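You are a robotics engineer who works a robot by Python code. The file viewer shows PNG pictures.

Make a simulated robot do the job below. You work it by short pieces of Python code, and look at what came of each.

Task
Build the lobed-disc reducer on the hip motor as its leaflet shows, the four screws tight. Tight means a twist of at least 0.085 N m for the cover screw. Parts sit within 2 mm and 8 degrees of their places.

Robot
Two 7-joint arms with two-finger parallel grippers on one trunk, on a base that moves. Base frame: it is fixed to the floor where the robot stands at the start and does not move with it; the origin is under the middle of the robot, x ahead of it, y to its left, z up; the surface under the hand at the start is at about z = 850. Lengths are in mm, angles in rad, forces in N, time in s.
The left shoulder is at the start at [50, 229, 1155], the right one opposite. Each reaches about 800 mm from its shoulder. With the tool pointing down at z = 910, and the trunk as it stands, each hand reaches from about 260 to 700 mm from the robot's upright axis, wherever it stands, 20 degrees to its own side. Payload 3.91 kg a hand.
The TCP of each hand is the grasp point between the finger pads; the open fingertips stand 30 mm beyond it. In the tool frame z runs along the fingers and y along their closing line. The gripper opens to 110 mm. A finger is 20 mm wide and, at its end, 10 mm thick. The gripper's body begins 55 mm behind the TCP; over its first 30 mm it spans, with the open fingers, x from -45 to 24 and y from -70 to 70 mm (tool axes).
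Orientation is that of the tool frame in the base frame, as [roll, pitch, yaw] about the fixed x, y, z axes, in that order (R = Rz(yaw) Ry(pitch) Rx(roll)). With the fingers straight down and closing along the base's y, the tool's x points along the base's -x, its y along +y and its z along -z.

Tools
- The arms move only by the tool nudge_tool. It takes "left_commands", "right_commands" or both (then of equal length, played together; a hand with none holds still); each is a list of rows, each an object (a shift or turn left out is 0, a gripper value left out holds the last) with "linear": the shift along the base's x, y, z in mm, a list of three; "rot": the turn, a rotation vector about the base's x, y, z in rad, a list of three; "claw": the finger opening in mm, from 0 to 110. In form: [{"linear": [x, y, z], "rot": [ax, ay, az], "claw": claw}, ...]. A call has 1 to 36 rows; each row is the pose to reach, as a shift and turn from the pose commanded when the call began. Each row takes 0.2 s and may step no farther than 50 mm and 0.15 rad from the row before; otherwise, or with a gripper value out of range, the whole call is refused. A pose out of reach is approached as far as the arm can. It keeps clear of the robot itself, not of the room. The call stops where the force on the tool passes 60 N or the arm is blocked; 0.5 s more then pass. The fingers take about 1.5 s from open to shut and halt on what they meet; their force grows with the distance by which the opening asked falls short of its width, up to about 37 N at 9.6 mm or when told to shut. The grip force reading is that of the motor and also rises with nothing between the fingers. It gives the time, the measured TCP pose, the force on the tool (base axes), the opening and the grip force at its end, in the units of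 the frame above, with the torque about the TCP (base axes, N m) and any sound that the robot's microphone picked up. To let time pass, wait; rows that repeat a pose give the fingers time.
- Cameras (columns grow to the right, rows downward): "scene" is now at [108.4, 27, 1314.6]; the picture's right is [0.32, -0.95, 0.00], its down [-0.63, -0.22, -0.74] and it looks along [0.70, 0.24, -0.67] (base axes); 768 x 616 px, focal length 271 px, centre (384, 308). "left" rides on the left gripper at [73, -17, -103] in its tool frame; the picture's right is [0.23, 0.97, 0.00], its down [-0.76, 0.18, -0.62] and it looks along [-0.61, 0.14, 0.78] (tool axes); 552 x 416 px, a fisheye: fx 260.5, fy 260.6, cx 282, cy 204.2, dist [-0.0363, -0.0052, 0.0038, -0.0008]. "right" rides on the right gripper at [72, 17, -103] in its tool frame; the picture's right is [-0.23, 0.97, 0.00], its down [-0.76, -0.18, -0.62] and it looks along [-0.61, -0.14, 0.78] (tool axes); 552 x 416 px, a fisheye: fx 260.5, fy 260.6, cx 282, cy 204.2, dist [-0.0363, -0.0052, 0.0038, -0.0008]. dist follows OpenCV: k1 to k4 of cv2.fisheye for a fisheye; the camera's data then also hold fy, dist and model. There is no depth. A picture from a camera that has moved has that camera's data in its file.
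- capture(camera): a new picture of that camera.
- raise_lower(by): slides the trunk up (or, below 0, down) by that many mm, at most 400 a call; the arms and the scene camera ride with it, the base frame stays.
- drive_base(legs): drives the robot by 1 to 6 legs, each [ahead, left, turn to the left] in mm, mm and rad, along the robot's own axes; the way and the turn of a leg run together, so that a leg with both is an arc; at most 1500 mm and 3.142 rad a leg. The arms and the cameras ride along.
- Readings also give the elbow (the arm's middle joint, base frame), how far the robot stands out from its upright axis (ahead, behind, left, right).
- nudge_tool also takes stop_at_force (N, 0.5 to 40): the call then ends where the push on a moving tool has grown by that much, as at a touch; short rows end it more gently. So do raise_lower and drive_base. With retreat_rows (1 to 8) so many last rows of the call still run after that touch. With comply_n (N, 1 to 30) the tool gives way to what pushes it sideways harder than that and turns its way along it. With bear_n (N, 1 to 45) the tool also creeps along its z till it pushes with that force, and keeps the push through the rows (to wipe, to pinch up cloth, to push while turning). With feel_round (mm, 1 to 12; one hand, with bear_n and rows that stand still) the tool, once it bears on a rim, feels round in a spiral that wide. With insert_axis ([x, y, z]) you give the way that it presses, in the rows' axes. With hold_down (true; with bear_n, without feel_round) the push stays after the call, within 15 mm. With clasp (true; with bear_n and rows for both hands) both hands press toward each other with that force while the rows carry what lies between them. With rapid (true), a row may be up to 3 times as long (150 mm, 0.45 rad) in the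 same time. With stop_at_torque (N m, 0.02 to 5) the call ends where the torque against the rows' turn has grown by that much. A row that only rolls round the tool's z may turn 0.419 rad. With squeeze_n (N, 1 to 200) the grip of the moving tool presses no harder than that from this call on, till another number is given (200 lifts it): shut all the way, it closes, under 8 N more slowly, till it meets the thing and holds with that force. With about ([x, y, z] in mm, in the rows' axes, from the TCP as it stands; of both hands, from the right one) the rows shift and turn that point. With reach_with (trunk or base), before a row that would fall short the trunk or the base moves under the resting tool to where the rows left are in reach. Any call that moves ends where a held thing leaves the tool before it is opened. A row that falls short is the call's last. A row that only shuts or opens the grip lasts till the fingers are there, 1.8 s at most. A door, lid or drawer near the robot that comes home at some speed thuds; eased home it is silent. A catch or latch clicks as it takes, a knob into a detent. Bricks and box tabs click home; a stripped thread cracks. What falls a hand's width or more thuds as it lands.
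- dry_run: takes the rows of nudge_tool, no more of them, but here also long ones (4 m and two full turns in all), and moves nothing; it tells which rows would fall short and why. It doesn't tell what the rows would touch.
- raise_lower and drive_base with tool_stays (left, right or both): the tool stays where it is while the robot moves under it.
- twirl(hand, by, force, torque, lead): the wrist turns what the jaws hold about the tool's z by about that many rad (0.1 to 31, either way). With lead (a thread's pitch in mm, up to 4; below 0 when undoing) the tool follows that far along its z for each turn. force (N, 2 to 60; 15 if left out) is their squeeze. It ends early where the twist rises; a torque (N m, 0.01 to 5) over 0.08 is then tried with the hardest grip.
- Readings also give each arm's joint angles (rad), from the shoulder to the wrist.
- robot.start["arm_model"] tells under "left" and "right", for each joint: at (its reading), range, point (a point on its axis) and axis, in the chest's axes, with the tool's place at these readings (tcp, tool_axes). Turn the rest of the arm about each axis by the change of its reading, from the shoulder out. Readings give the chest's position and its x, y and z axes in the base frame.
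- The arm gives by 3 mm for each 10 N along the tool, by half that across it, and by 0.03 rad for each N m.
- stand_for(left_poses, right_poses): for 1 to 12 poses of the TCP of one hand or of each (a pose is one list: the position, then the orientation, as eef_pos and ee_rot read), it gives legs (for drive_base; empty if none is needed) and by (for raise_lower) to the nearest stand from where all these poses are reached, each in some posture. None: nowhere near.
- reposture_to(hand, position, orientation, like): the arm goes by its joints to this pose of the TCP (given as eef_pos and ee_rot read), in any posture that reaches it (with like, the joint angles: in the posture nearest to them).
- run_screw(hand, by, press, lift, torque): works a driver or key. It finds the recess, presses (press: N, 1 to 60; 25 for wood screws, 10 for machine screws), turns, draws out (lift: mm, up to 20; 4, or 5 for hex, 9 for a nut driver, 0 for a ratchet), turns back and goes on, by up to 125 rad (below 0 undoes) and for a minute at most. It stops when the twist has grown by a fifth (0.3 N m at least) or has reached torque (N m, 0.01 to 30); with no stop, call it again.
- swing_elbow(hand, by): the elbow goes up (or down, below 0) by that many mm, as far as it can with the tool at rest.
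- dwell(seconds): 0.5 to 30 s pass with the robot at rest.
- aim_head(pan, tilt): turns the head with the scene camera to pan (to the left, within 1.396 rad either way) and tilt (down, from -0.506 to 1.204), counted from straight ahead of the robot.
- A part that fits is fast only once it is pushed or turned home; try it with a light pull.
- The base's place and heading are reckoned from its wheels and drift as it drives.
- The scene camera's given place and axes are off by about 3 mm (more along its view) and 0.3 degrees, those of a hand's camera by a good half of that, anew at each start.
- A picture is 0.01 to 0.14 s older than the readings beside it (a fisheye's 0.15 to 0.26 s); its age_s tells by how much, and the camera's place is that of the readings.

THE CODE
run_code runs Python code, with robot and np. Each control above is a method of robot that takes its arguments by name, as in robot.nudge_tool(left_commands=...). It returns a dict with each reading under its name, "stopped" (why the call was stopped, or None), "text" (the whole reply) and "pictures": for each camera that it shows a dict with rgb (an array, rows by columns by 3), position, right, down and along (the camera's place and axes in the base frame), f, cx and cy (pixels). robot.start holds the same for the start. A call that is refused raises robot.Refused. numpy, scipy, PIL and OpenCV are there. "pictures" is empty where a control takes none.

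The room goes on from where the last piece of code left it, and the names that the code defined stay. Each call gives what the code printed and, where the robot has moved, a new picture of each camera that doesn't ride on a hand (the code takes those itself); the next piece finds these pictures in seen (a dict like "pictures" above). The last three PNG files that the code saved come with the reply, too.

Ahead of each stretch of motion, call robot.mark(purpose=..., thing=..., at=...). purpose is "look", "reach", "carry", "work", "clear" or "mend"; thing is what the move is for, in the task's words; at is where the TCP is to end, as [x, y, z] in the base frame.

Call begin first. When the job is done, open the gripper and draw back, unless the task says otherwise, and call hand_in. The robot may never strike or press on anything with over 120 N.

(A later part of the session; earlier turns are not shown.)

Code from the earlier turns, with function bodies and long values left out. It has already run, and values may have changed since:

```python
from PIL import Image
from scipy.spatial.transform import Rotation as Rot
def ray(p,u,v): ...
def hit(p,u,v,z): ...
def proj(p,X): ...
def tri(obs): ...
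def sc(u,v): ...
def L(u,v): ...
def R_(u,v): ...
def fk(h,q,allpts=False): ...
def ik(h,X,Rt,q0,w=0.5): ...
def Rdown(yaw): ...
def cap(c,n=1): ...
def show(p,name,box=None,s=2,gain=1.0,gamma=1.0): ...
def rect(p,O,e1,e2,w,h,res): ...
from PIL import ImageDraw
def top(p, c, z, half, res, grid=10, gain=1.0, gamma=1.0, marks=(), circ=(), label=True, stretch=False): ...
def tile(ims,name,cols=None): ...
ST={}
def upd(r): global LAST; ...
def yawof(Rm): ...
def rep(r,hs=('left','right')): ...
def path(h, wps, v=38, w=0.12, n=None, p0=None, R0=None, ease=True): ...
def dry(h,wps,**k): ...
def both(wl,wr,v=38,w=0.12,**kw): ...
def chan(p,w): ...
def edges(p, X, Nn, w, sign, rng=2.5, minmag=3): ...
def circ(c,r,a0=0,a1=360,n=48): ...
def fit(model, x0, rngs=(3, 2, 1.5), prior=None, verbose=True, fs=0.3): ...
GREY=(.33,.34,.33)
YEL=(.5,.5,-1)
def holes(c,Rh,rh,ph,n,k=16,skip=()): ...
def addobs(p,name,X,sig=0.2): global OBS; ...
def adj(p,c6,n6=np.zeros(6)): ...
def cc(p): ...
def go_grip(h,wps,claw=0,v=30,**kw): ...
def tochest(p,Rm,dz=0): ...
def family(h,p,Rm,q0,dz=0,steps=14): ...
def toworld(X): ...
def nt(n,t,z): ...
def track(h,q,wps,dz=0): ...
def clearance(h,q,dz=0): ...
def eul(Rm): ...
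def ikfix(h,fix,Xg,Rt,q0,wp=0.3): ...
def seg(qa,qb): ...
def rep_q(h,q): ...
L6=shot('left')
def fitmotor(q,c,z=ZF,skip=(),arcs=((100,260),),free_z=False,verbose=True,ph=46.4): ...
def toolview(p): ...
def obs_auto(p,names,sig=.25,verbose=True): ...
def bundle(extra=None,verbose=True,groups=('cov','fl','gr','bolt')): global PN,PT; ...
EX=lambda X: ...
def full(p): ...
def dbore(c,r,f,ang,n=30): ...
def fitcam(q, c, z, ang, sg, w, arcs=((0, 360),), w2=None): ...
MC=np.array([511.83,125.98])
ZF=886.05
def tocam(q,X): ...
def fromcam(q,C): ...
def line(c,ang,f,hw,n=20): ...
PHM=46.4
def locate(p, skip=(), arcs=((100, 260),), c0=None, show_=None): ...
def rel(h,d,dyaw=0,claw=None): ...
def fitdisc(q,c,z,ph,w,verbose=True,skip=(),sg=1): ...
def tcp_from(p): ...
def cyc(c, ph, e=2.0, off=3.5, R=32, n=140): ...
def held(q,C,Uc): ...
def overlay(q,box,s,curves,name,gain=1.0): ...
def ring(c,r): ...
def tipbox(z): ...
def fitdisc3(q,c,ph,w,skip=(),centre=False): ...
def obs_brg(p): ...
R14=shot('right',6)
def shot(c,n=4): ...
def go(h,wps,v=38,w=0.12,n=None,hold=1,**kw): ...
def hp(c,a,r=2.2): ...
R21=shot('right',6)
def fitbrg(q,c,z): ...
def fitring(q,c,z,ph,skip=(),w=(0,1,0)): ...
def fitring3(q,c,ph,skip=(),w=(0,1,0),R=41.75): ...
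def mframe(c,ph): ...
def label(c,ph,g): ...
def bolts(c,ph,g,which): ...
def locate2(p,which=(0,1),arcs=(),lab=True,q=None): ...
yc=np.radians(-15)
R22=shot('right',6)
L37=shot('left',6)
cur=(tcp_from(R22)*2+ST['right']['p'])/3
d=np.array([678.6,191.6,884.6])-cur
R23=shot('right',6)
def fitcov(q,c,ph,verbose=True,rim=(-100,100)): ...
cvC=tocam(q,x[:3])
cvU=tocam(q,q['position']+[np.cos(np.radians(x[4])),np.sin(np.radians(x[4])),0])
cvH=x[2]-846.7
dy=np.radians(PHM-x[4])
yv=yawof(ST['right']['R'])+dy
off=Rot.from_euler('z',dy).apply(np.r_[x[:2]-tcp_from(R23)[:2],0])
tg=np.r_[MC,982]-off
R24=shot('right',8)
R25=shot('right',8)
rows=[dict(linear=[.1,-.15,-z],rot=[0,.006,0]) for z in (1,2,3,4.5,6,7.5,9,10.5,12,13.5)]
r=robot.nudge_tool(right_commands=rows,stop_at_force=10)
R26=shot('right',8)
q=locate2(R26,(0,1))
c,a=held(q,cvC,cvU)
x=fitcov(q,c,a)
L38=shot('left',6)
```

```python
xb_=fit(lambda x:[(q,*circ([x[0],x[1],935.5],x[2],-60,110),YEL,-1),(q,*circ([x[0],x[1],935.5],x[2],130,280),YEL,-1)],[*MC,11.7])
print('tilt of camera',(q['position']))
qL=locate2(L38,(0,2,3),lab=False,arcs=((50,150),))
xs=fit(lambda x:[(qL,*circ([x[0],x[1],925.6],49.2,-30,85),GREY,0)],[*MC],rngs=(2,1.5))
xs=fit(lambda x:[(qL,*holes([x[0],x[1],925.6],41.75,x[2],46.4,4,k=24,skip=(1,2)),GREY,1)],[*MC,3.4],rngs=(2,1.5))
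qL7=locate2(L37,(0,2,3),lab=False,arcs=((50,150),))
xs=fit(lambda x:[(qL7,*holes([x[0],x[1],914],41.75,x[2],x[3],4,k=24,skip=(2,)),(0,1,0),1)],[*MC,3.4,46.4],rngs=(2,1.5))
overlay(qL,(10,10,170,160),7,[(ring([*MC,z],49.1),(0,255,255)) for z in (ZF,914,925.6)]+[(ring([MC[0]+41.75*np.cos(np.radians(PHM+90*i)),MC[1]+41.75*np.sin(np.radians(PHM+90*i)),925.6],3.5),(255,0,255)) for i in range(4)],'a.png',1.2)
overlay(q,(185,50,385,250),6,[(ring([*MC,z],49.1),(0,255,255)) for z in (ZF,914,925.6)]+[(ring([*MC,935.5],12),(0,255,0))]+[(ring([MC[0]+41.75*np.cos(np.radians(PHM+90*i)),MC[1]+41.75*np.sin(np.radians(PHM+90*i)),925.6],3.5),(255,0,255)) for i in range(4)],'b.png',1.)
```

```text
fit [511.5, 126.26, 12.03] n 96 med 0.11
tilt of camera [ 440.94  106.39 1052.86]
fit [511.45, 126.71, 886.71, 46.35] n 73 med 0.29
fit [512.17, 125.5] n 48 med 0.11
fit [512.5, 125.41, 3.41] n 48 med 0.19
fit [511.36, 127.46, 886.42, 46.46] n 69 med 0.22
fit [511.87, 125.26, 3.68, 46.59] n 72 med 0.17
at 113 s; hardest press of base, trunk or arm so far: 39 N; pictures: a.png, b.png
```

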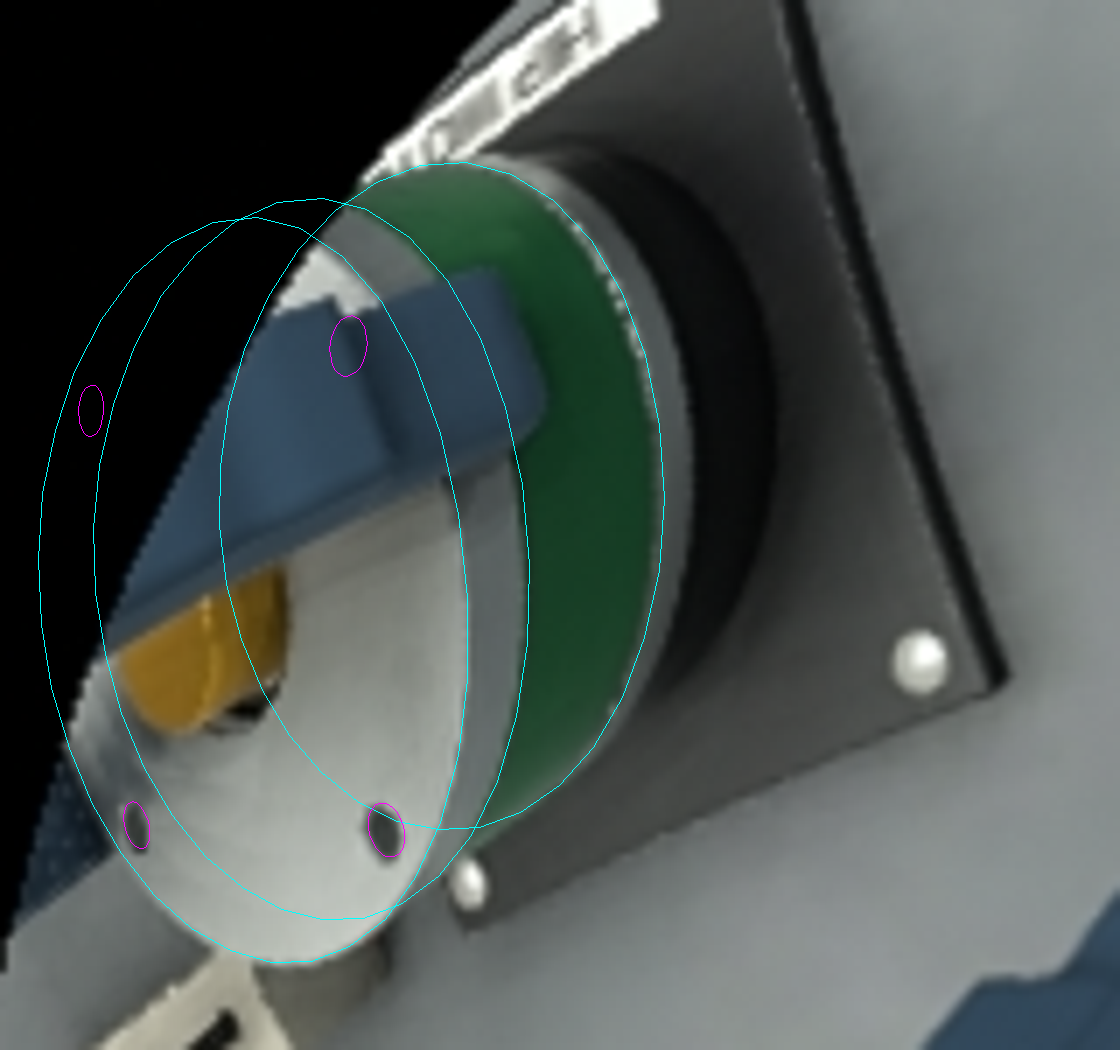

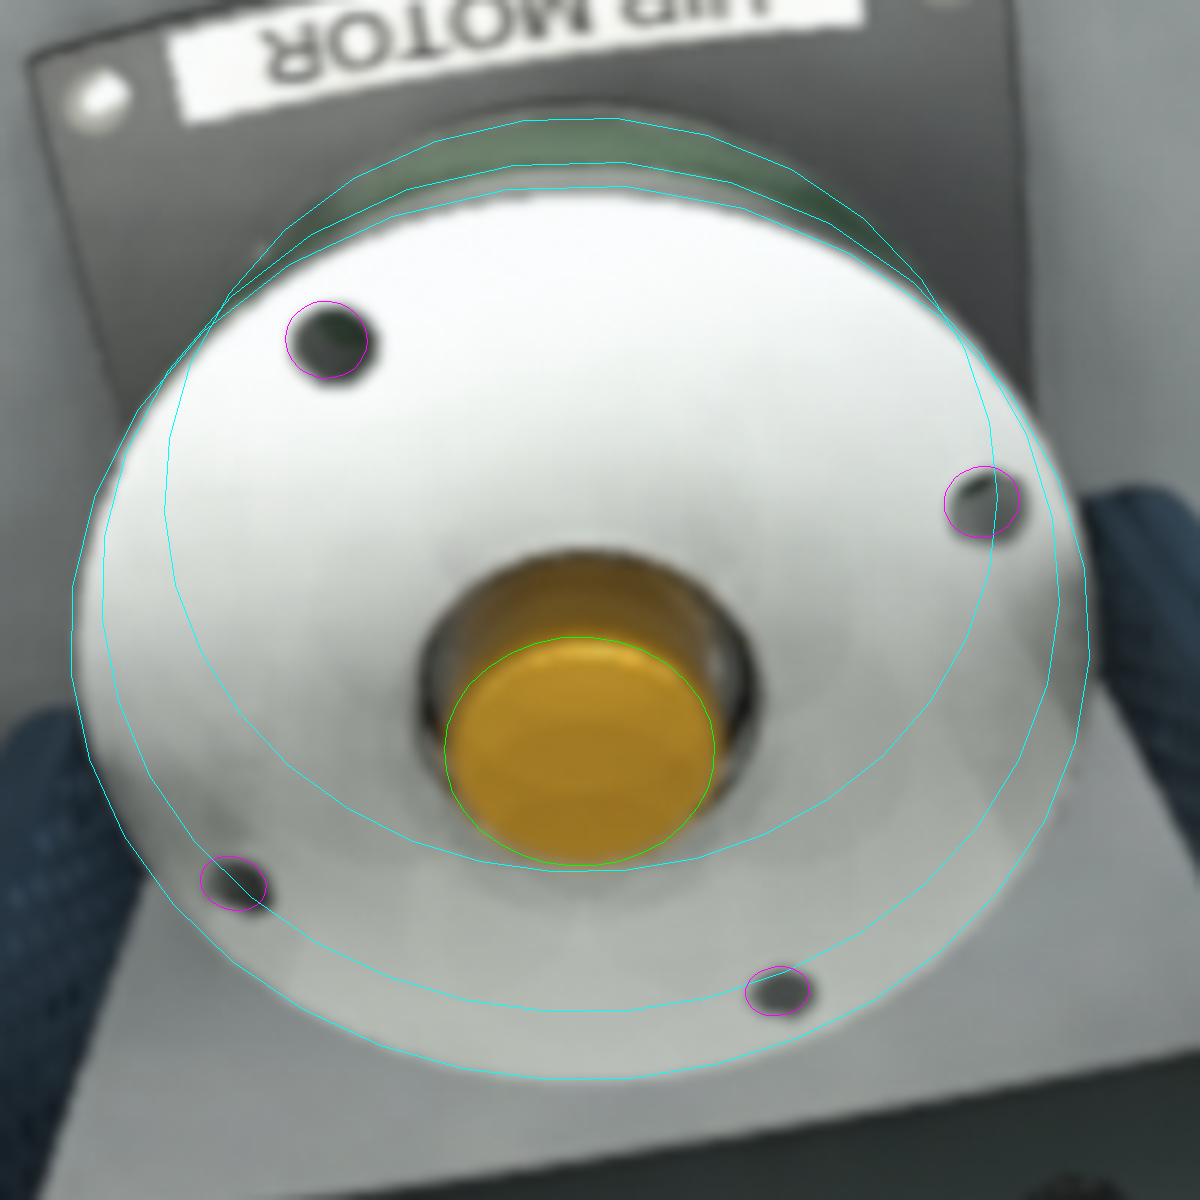

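```python
rows=[dict(linear=[-.5,-.5,0])]*3
r=robot.nudge_tool(right_commands=rows);rep(r,('right',))
R27=shot('right',8)
q=locate2(R27,(0,1));c,a=held(q,cvC,cvU);print(c,a,'target',MC,PHM,'bottom',c[2]-cvH)
x=fitcov(q,c,a)
xb_=fit(lambda x:[(q,*circ([x[0],x[1],935.5],x[2],-60,110),YEL,-1),(q,*circ([x[0],x[1],935.5],x[2],130,280),YEL,-1)],[*MC,11.7])
# the screws in their block, from earlier pictures
SC0=[np.array([612,47,899.])+k*np.array([15.3,-33.5,0]) for k in range(4)]
ims=[]
for p in (R14,R21,R22,R23,L6,R27):
    q_=cc(p);uv=proj(q_,(SC0[1]+SC0[2])/2-[0,0,15]);box=(int(uv[0])-60,int(uv[1])-60,int(uv[0])+60,int(uv[1])+60)
    ims.append(overlay(q_,box,4,[(ring(s,4.5),(0,255,255)) for s in SC0],'t.png',1.5))
tile(ims,'a.png',3)
```

```text
t 114.1 stopped: None
  > right joints allow a turn about the tool's z of: [4.712, -1.222]
  > hardest press of base, trunk or arm so far: 39 N
right p [512.3 127.3 952. ] yaw 28.9 z [-0.003, 0.002, -1.0] w 97.6 g 36.8 F [-0.3  0.4  0.2] T [-0.02 -0.02  0.02] q [ 1.45  0.41 -1.61  2.   -1.7   1.54 -1.64]
chest [ 173.2   16.4 1187. ]
fit [512.22, 127.26, 887.38, 46.33] n 95 med 0.13
[512.38 126.85 925.43] 46.38469000765957 target [511.83 125.98] 46.4 bottom 913.8752492222264
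fit [512.16, 126.8, 925.74, 3.58, 46.42] n 96 med 0.19
fit [511.44, 126.27, 12.03] n 96 med 0.19
at 114 s; hardest press of base, trunk or arm so far: 39 N; pictures: scene, t.png, a.png
```

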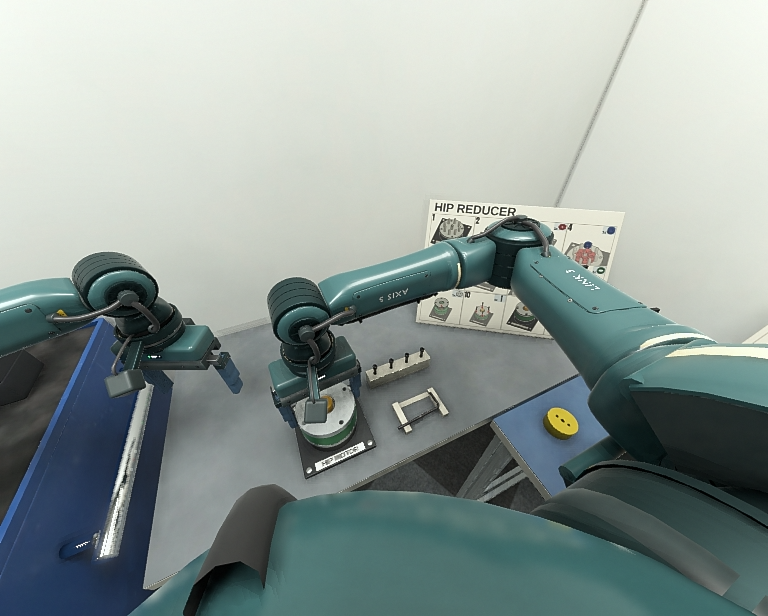

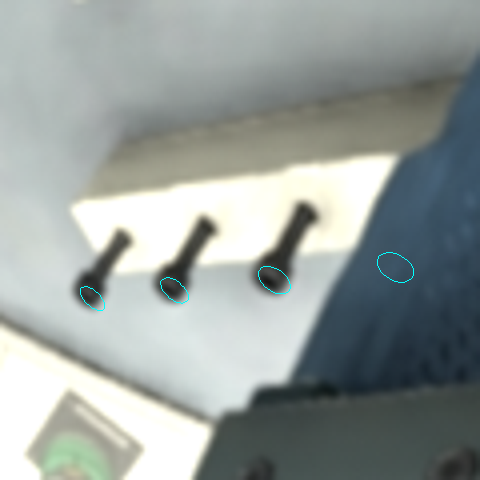

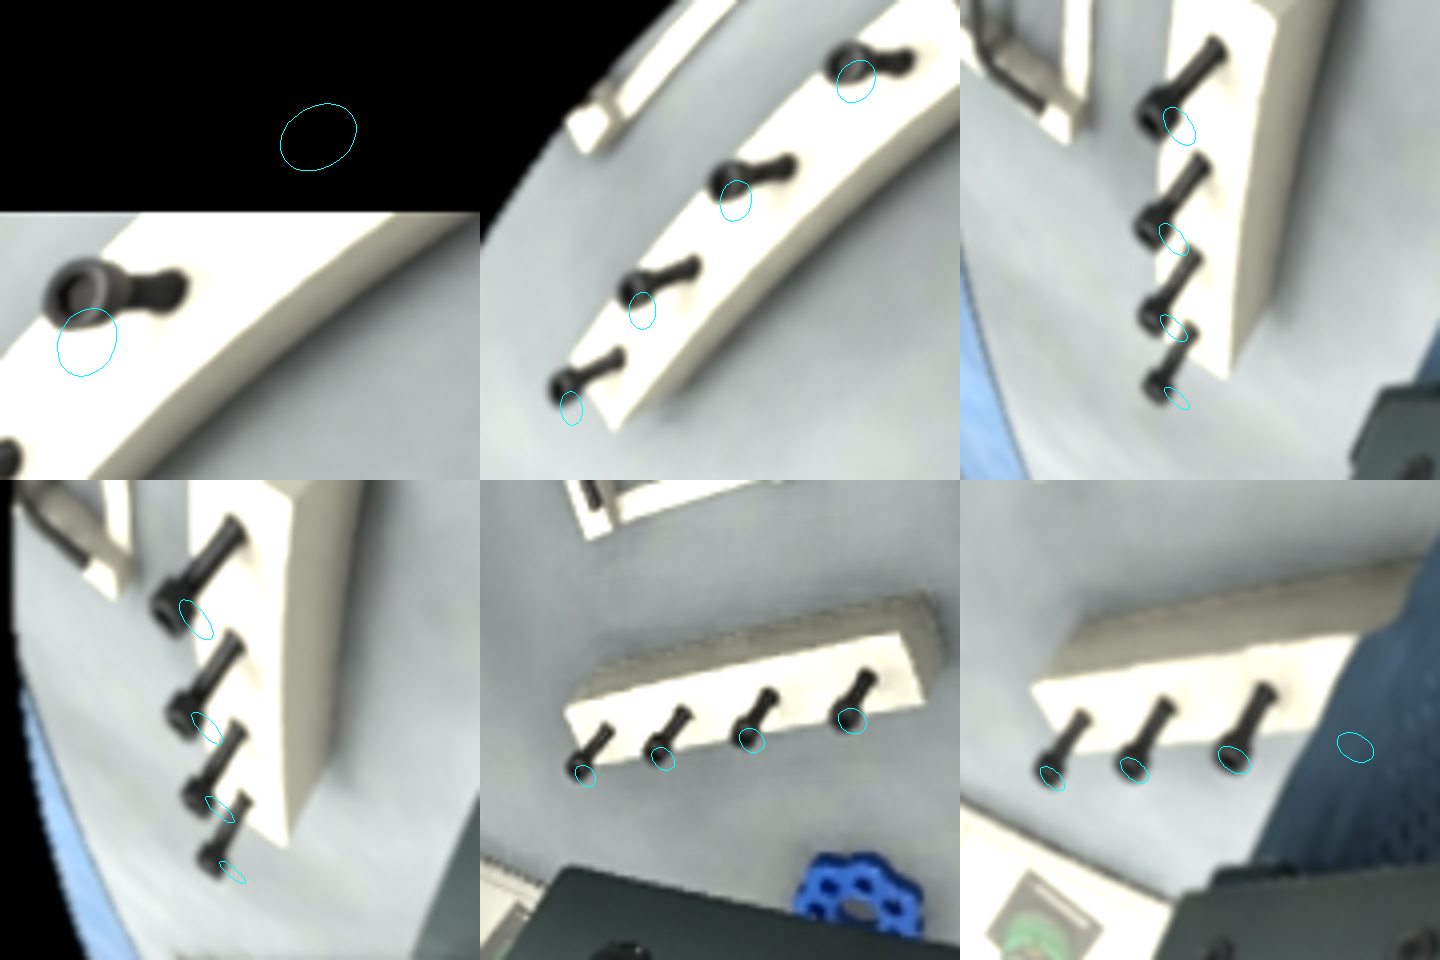

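```python
rows=[dict(linear=[-.6,-.6,0])]*4
r=robot.nudge_tool(right_commands=rows);rep(r,('right',))
R28=shot('right',8)
q=locate2(R28,(0,1));c,a=held(q,cvC,cvU);print(c,a,'target',MC,PHM,'bottom',c[2]-cvH)
x=fitcov(q,c,a)
xb_=fit(lambda x:[(q,*circ([x[0],x[1],935.5],x[2],-60,110),YEL,-1),(q,*circ([x[0],x[1],935.5],x[2],130,280),YEL,-1)],[*MC,11.7])
def pix(p,u,v):
    q_=cc(p);uv=proj(q_,(SC0[1]+SC0[2])/2-[0,0,15]);return (q_,int(uv[0])-60+(u%480+.5)/4-.5,int(uv[1])-60+(v%480+.5)/4-.5)
heads=[[(R21,847,62),(R22,1150,125),(R23,165,621),(L6,849,720)],[(R21,725,182),(R22,1146,236),(R23,179,725),(L6,747,739),(R27,1233,760)],[(R14,76,296),(R21,633,291),(R22,1150,322),(R23,193,805),(L6,658,755),(R27,1132,769)],[(R21,564,391),(R22,1153,392),(R23,208,867),(L6,580,770),(R27,1049,776)]]
bases=[[(R21,902,61),(R22,1215,48),(R23,233,529),(L6,867,679)],[(R21,786,166),(R22,1199,165),(R23,232,643),(L6,769,697),(R27,1265,693)],[(R14,170,290),(R21,691,268),(R22,1192,257),(R23,237,731),(L6,683,714),(R27,1166,706)],[(R21,616,358),(R22,1188,333),(R23,243,801),(L6,607,731),(R27,1083,718)]]
SH=[];SB=[]
for h_,b_ in zip(heads,bases):
    X,e=tri([pix(*t) for t in h_]);Y,e2=tri([pix(*t) for t in b_]);SH.append(X);SB.append(Y);print(X,Y,np.abs(e).max(),np.abs(e2).max())
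```

```text
t 115.0 stopped: None
  > right joints allow a turn about the tool's z of: [4.712, -1.222]
  > hardest press of base, trunk or arm so far: 39 N
right p [511.7 127.6 952.4] yaw 28.9 z [-0.003, 0.002, -1.0] w 97.6 g 37.2 F [ 1.9  1.5 -0.3] T [ 0.   -0.02  0.  ] q [ 1.45  0.42 -1.61  2.   -1.7   1.54 -1.63]
chest [ 173.4   16.5 1187. ]
fit [511.9, 125.76, 886.48, 46.38] n 94 med 0.18
[511.48 125.93 925.56] 46.302643354684655 target [511.83 125.98] 46.4 bottom 914.0053883276764
fit [511.35, 125.88, 925.72, 3.56, 46.33] n 96 med 0.21
fit [511.25, 126.0, 12.06] n 96 med 0.18
[607.74  48.09 904.6 ] [607.41  46.87 879.56] 0.9 1.0
[622.21  15.19 904.2 ] [622.04  13.98 879.99] 1.0 1.2
[636.77 -17.7  903.76] [636.69 -18.46 880.13] 0.9 3.2
[651.57 -51.05 903.37] [651.22 -51.96 880.53] 1.1 0.8
at 115 s; hardest press of base, trunk or arm so far: 39 N; pictures: scene
```

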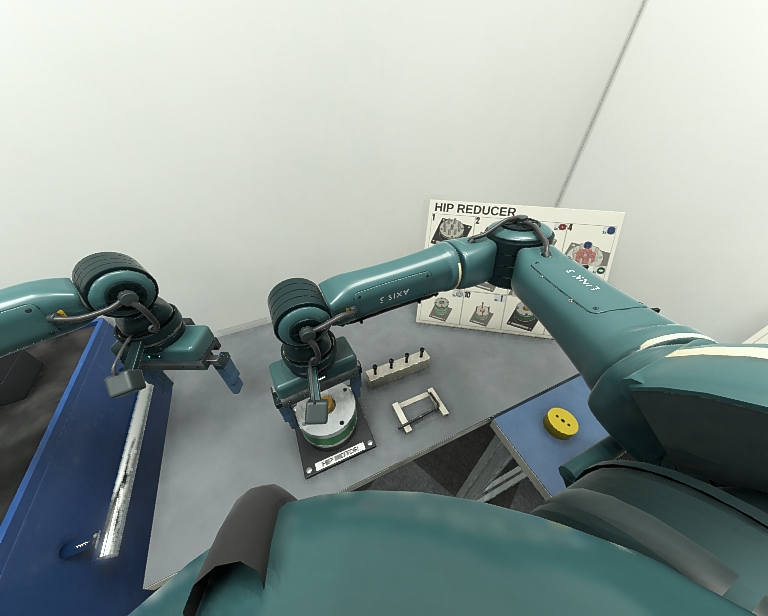

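```python
robot.mark(purpose='reach',thing='first cover screw',at=[607.7,48,950])
ys=np.radians(24)
rr=[dict(linear=[.3,.3,0],claw=108),dict(linear=[.3,.3,7],claw=108)]+[x for x in path('right',[(ST['right']['p']+[3,-2,28],None,108),([580,72,985],Rdown(ys),22),([607.7,48,952],Rdown(ys),22)],v=25) if x['linear'][2]>7 or abs(x['linear'][1])>10]
rr+=[rr[-1]]*2
ll=[dict(linear=[0,0,0])]*2+path('left',[([505,388,995],Rdown(np.radians(-10)),60)],v=20)
rr=rr+[rr[-1]]*(len(ll)-len(rr));ll=ll+[ll[-1]]*(len(rr)-len(ll))
print(robot.dry_run(left_commands=ll,right_commands=rr)['text'])
r=robot.nudge_tool(left_commands=ll,right_commands=rr);rep(r);print('clear',clearance('left',ST['left']['q']))
R29=shot('right',8);L39=shot('left',4);show(R29,'r.png');show(L39,'l.png');q=cc(R29);print(tcp_from(R29))
show(R29,'r2.png',(240,80,330,190),10,gain=1.6,gamma=.7)
```

```text
every row is in reach
t 118.0 stopped: None
  > left joints allow a turn about the tool's z of: [0.175, -5.76]
  > right joints allow a turn about the tool's z of: [4.887, -1.047]
  > hardest press of base, trunk or arm so far: 39 N
left p [506.6 388.  994.8] yaw -10.1 z [0.005, 0.003, -1.0] w 59.9 g 0.0 F [-0.4  0.8 -0.1] T [ 0.02 -0.02  0.02] q [ 1.58  0.83 -1.6   1.83 -1.57  1.55 -2.74]
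right p [606.7  48.  951.2] yaw 24.0 z [-0.004, -0.004, -1.0] w 21.7 g 0.0 F [-0.3  0.3  0.4] T [ 0.01  0.   -0.02] q [ 1.44  0.74 -1.58  1.97 -1.69  1.53 -1.91]
chest [ 173.2   16.4 1187. ]
clear 75.52045362260381
[605.92  47.72 950.78]
at 118 s; hardest press of base, trunk or arm so far: 39 N; pictures: scene, r.png, l.png, r2.png
```

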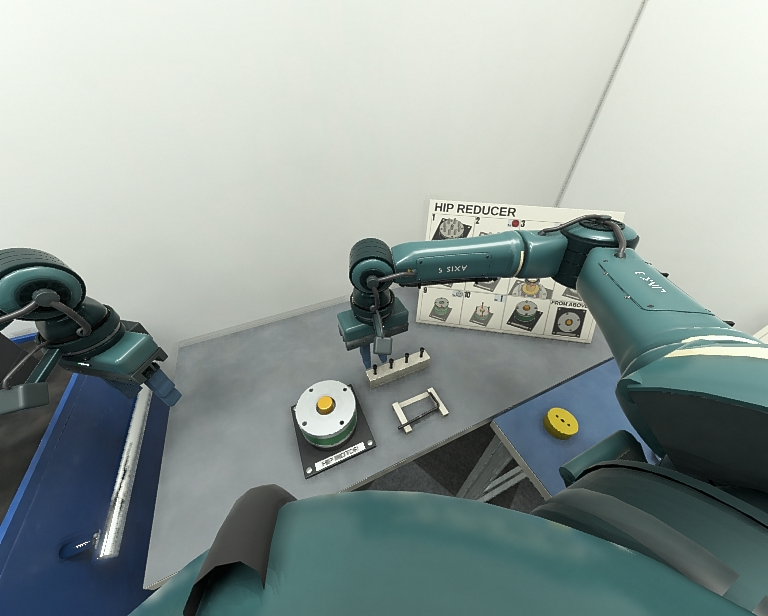

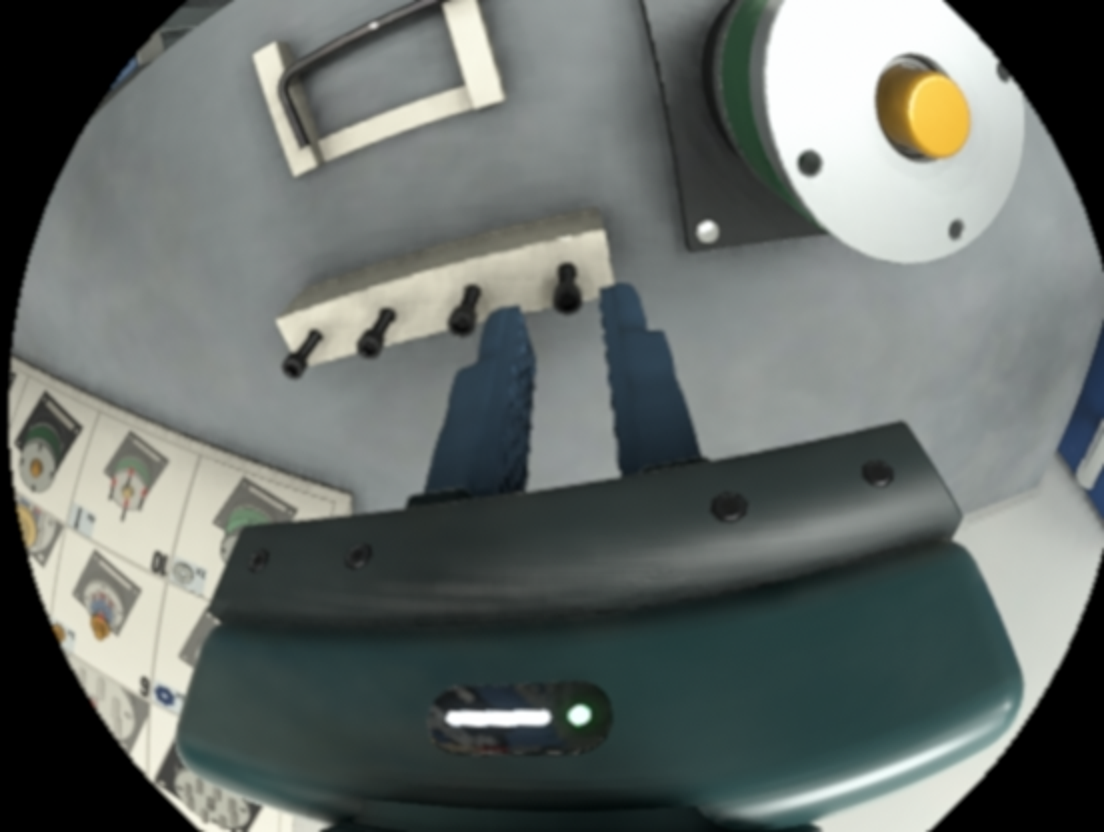

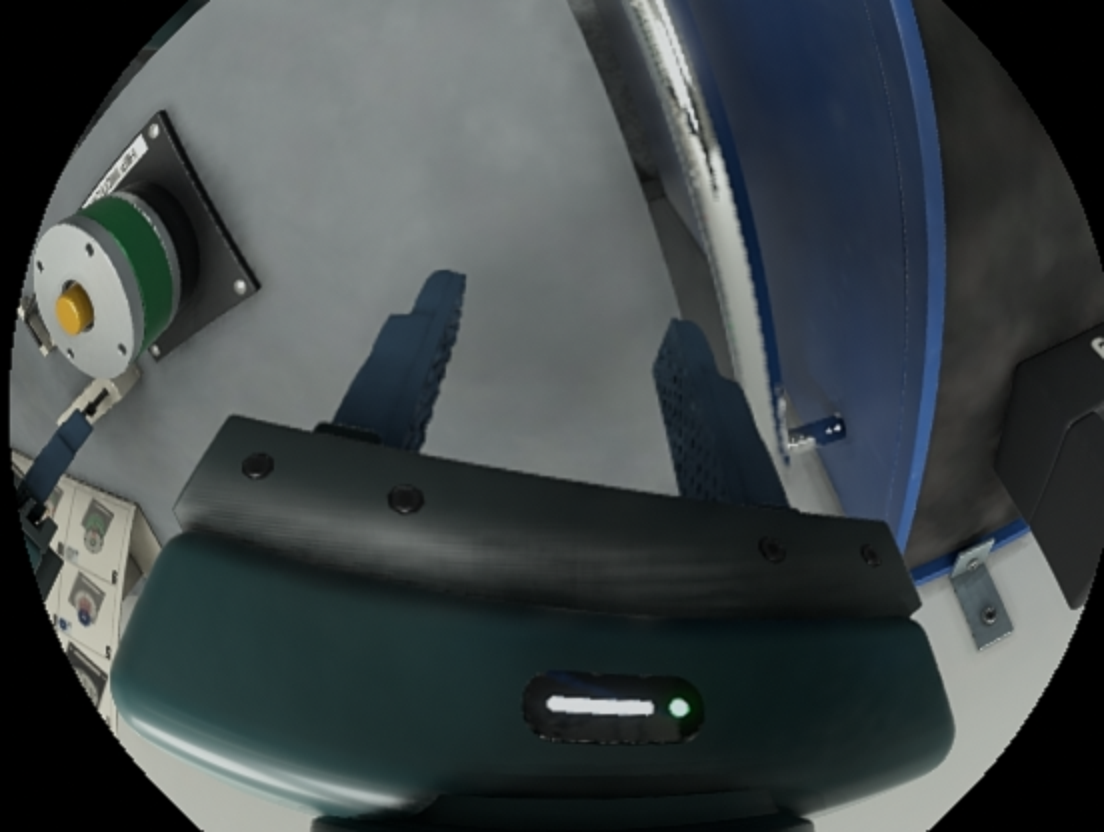

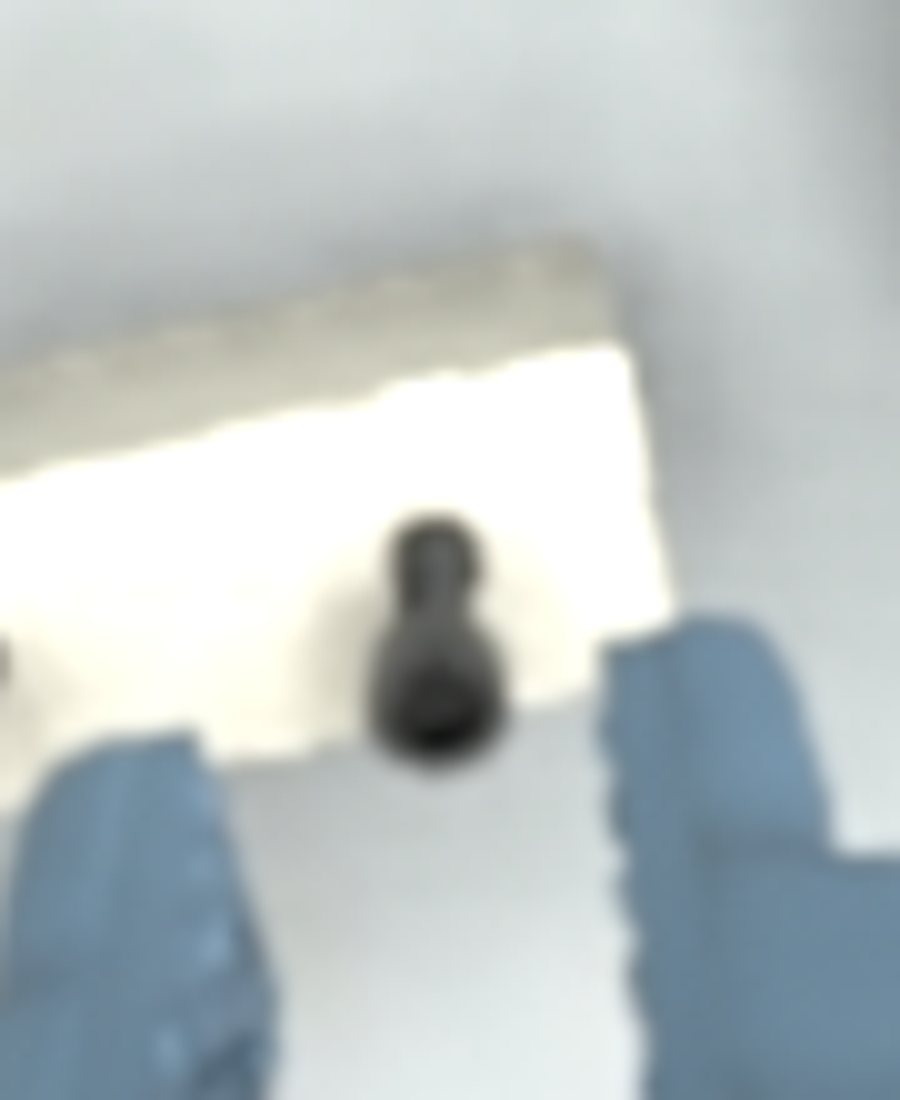

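```python
def az(q,X): d=np.asarray(X)[:2]-q['position'][:2];return np.degrees(np.arctan2(d[1],d[0]))
def fitscrew(k,ps,verbose=True):
    qs=[cc(p) for p in ps]
    def m(x):
        o=[]
        for i,q_ in enumerate(qs):
            dl=np.r_[x[8+3*i:11+3*i]];H=x[:3]+dl;Bc=np.r_[x[3:5],x[7]]+dl;a_=az(q_,H)
            o+=[(q_,*circ(H,x[5],a_-85,a_+85,20),GREY,1),(q_,*circ(Bc,x[6],a_+100,a_+260,14),GREY,1)]
        return o
    x=fit(m,np.r_[SH[k],SB[k][:2],4.3,3.2,880,np.zeros(3*len(qs))],rngs=(3,2,1.5),prior=lambda y:np.r_[y[8:]*.5,(y[5]-4.3)*3,(y[6]-3.2)*3,(y[7]-880)*1],verbose=False)
    print(k,x[:8],'lean',x[:2]-x[3:5],'offset of first view',x[8:11]);return x
XS=[fitscrew(0,[R29,R21,R22,R23,L6]),fitscrew(1,[R29,R21,R22,R23,L6,R27]),fitscrew(2,[R29,R14,R21,R22,L6,R27]),fitscrew(3,[R29,R14,R21,R22,L6,R27])]
```

```text
0 [607.39  48.49 904.31 607.21  48.38   4.51   3.23 880.02] lean [0.18 0.11] offset of first view [-1.28  0.1   0.01]
1 [621.92  15.34 904.29 621.7   15.28   4.36   3.17 879.99] lean [0.22 0.05] offset of first view [-1.3   0.56  0.06]
2 [636.94 -18.3  904.03 636.86 -18.18   4.35   3.22 879.97] lean [ 0.08 -0.13] offset of first view [-1.83  1.48  0.45]
3 [651.63 -51.67 904.04 651.45 -51.52   4.3    3.23 879.96] lean [ 0.18 -0.14] offset of first view [-1.79  1.9   0.04]
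at 118 s; hardest press of base, trunk or arm so far: 39 N; pictures: none, as the robot has not moved
```

```python
ims=[]
for p,box in ((R21,(170,155,220,215)),(R21,(360,115,410,175)),(R29,(230,145,280,205)),(R29,(285,130,335,190))):
    a_=np.clip(255*(p['avg']/255*1.5)**.8,0,255).astype(np.uint8);im=Image.fromarray(a_).crop(box).resize((400,480),Image.BICUBIC);d=ImageDraw.Draw(im)
    q_=cc(p);tp=tcp_from(p);w_=109.6 if p is R21 else 21.7
    for sy in (-1,1):
        for zz,col in ((30,(255,255,0)),(34,(255,0,255))):
            X=np.array([tp+p['tR']@np.array([x_,sy*w_/2,z_]) for x_,z_ in ((10,15),(10,zz),(-10,zz),(-10,15))]);uv=(proj(q_,X)-box[:2]+.5)*8;d.line([tuple(v) for v in uv],fill=col)
    ims.append(im)
tile(ims,'a.png')
```

```text
at 118 s; hardest press of base, trunk or arm so far: 39 N; pictures: a.png
```

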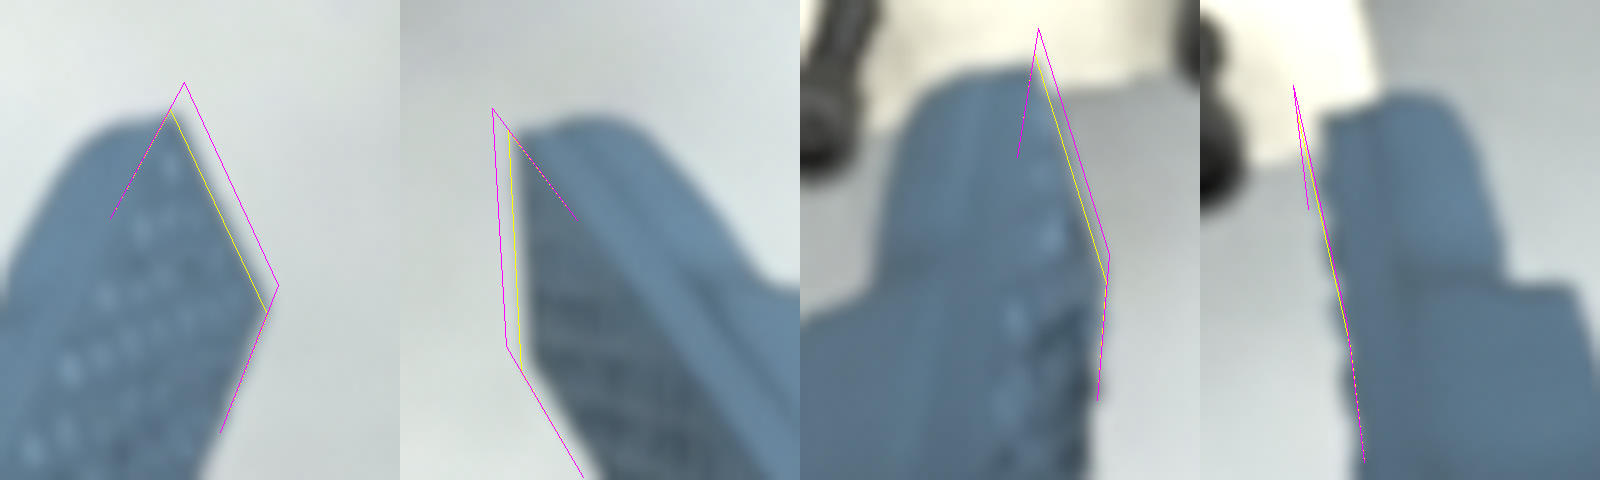

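```python
qR=locate2(R26,(0,1));sh=qR['position']-cc(R26)['position'];tp=tcp_from(R26)+sh;Rr=R26['tR'];print(tp)
def fbox(z,w=98.3/2): return np.array([tp+Rr@np.array([x_,y_,z_]) for x_,y_,z_ in [(-10,w,10),(-10,w,z),(-10,w+10,z),(10,w+10,z),(10,w,z),(-10,w,z)]])
overlay(qL,(55,35,105,95),18,[(fbox(30),(255,255,0)),(fbox(35),(255,0,255)),(ring([511.9,126.3,925.6],49.1),(0,255,255)),(ring([511.9,126.3,914],49.1),(0,255,255))],'a.png',1.6)
```

```text
fit [512.24, 127.28, 887.35, 46.33] n 95 med 0.12
[511.6  126.57 951.2 ]
at 118 s; hardest press of base, trunk or arm so far: 39 N; pictures: a.png
```

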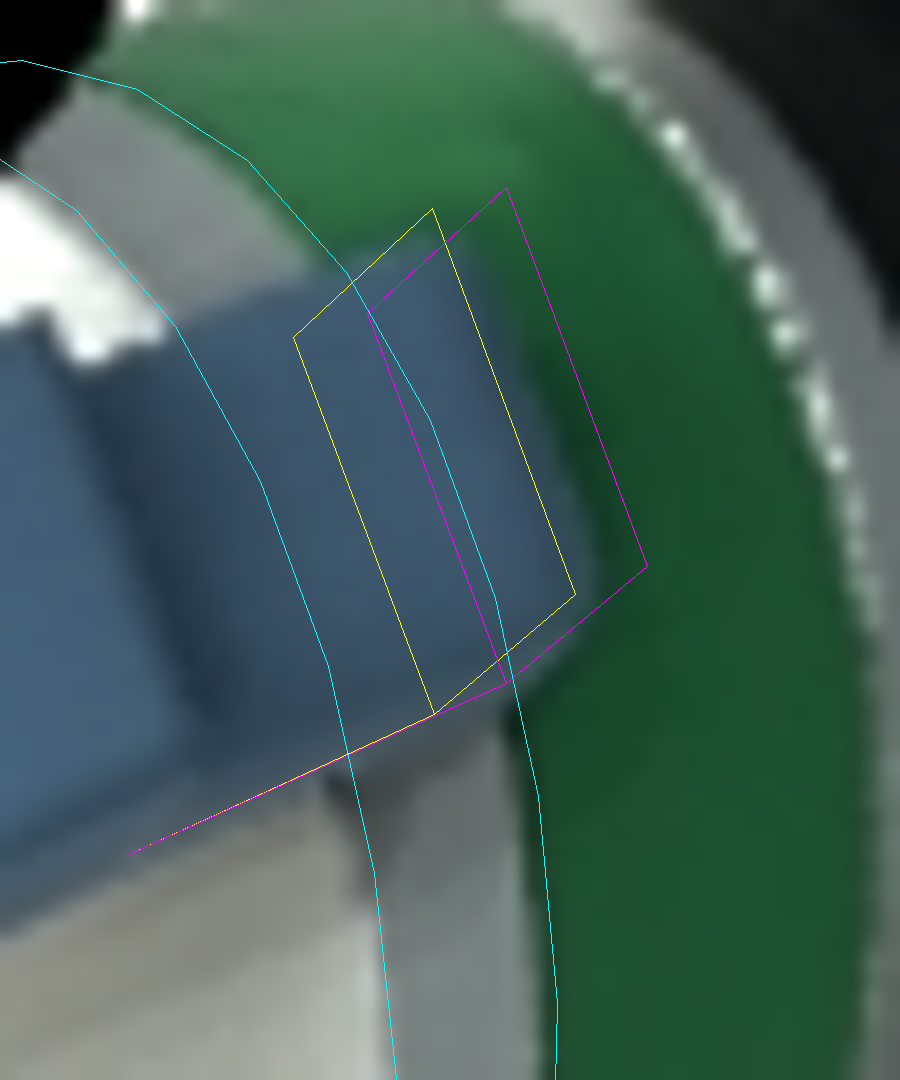

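```python
def fwd(h): y=yawof(ST[h]['R']);return np.array([np.cos(y),np.sin(y),0])
Hh=XS[0][:3]+XS[0][8:11];d=Hh-1.2*fwd('right')+[0,0,28.2]-tcp_from(R29);print(d)
robot.mark(purpose='reach',thing='first cover screw',at=(ST['right']['p']+d).tolist())
rows=path('right',[(ST['right']['p']+d,Rdown(ys),18)],v=10);rows+=[dict(rows[-1]),dict(rows[-1],claw=0),dict(rows[-1],claw=0)]
r=robot.nudge_tool(right_commands=rows,squeeze_n=25);rep(r,('right',))
R30=shot('right',8);show(R30,'r2.png',(240,100,330,200),10,gain=1.6,gamma=.7);print(tcp_from(R30))
```

```text
[ -0.9    0.39 -18.26]
t 120.0 stopped: None
  > right joints allow a turn about the tool's z of: [4.887, -1.047]
  > hardest press of base, trunk or arm so far: 39 N
right p [604.4  48.2 931.9] yaw 24.0 z [0.004, -0.004, -1.0] w 9.3 g 24.4 F [0.1 0.7 0.2] T [-0.02 -0.02  0.  ] q [ 1.41  0.73 -1.6   1.97 -1.74  1.5  -1.9 ]
chest [ 173.2   16.4 1187. ]
[605.8   47.83 933.04]
at 120 s; hardest press of base, trunk or arm so far: 39 N; pictures: scene, r2.png
```

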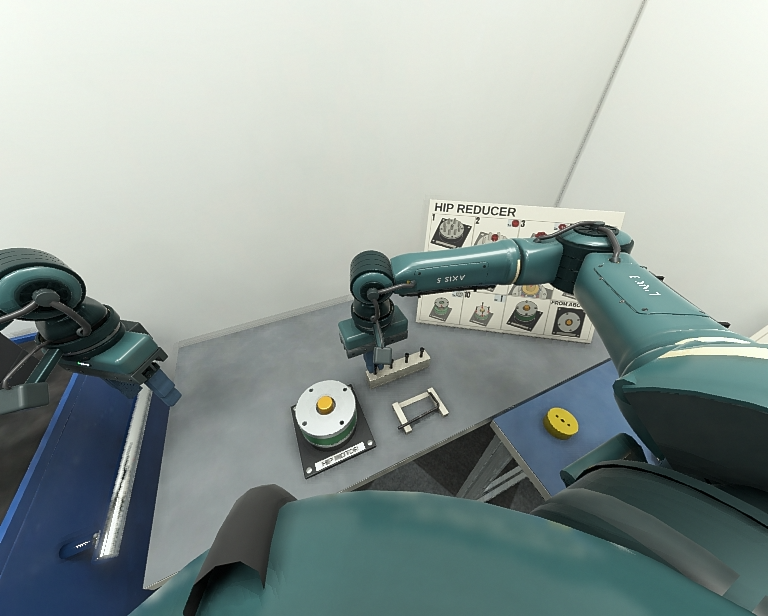

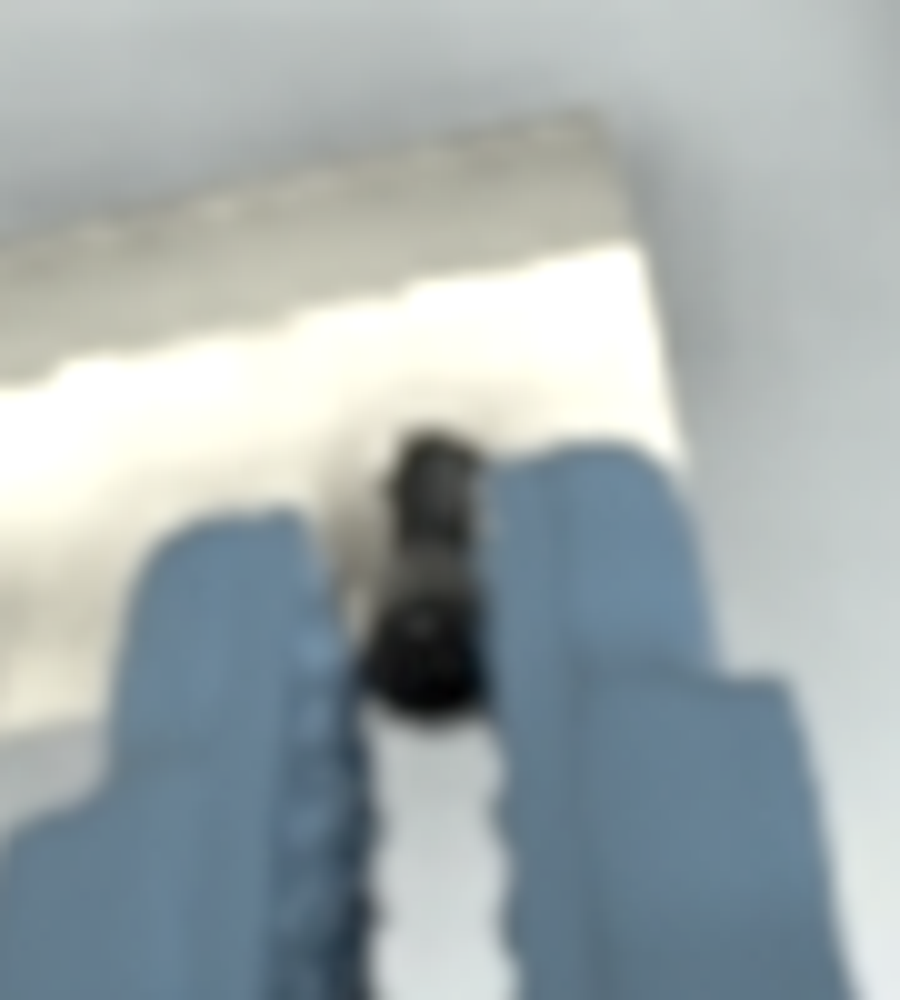

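```python
ZC=925.6
HOLE=[np.r_[MC+41.75*np.array([np.cos(np.radians(PHM+90*i)),np.sin(np.radians(PHM+90*i))]),ZC] for i in range(4)]
q30=cc(R30);a_=az(q30,Hh)
x=fit(lambda x:[(q30,*circ([x[0],x[1],904.3],4.45,a_-45,a_+45,20),GREY,1),(q30,*circ([x[2],x[3],880],3.2,a_+120,a_+240,14),GREY,1)],[*Hh[:2],*Hh[:2]],rngs=(3,2,1.5))
headC=tocam(q30,[x[0],x[1],904.3]);off=np.r_[x[:2]-tcp_from(R30)[:2],0];print('head rel tcp',off)
tg=HOLE[0]-off;tg[2]=1021
robot.mark(purpose='carry',thing='first cover screw',at=tg.tolist())
p0=ST['right']['p']
go('right',[(p0+[0,0,20],None,None),(p0+[0,0,45],None,None),(p0+[-12,18,92],None,None),(tg+[10,-16,6],None,None),(tg,None,None)],v=25,hold=2)
R31=shot('right',8);L40=shot('left',8);show(R31,'r.png',(180,20,400,220),5);show(L40,'l.png',(0,90,130,220),8,gain=1.3)
```

```text
fit [607.37, 48.73, 607.02, 48.57] n 34 med 0.09
head rel tcp [1.56 0.9  0.  ]
t 122.8 stopped: None
  > right joints allow a turn about the tool's z of: [4.712, -1.222]
  > hardest press of base, trunk or arm so far: 39 N
right p [ 540.8  156.2 1022.3] yaw 24.0 z [0.005, 0.003, -1.0] w 9.3 g 24.1 F [-0.4  0.3  0.3] T [ 0.02 -0.05 -0.01] q [ 1.58  0.36 -1.5   1.85 -1.54  1.64 -1.65]
chest [ 174.    16.1 1187.2]
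at 123 s; hardest press of base, trunk or arm so far: 39 N; pictures: scene, r.png, l.png
```

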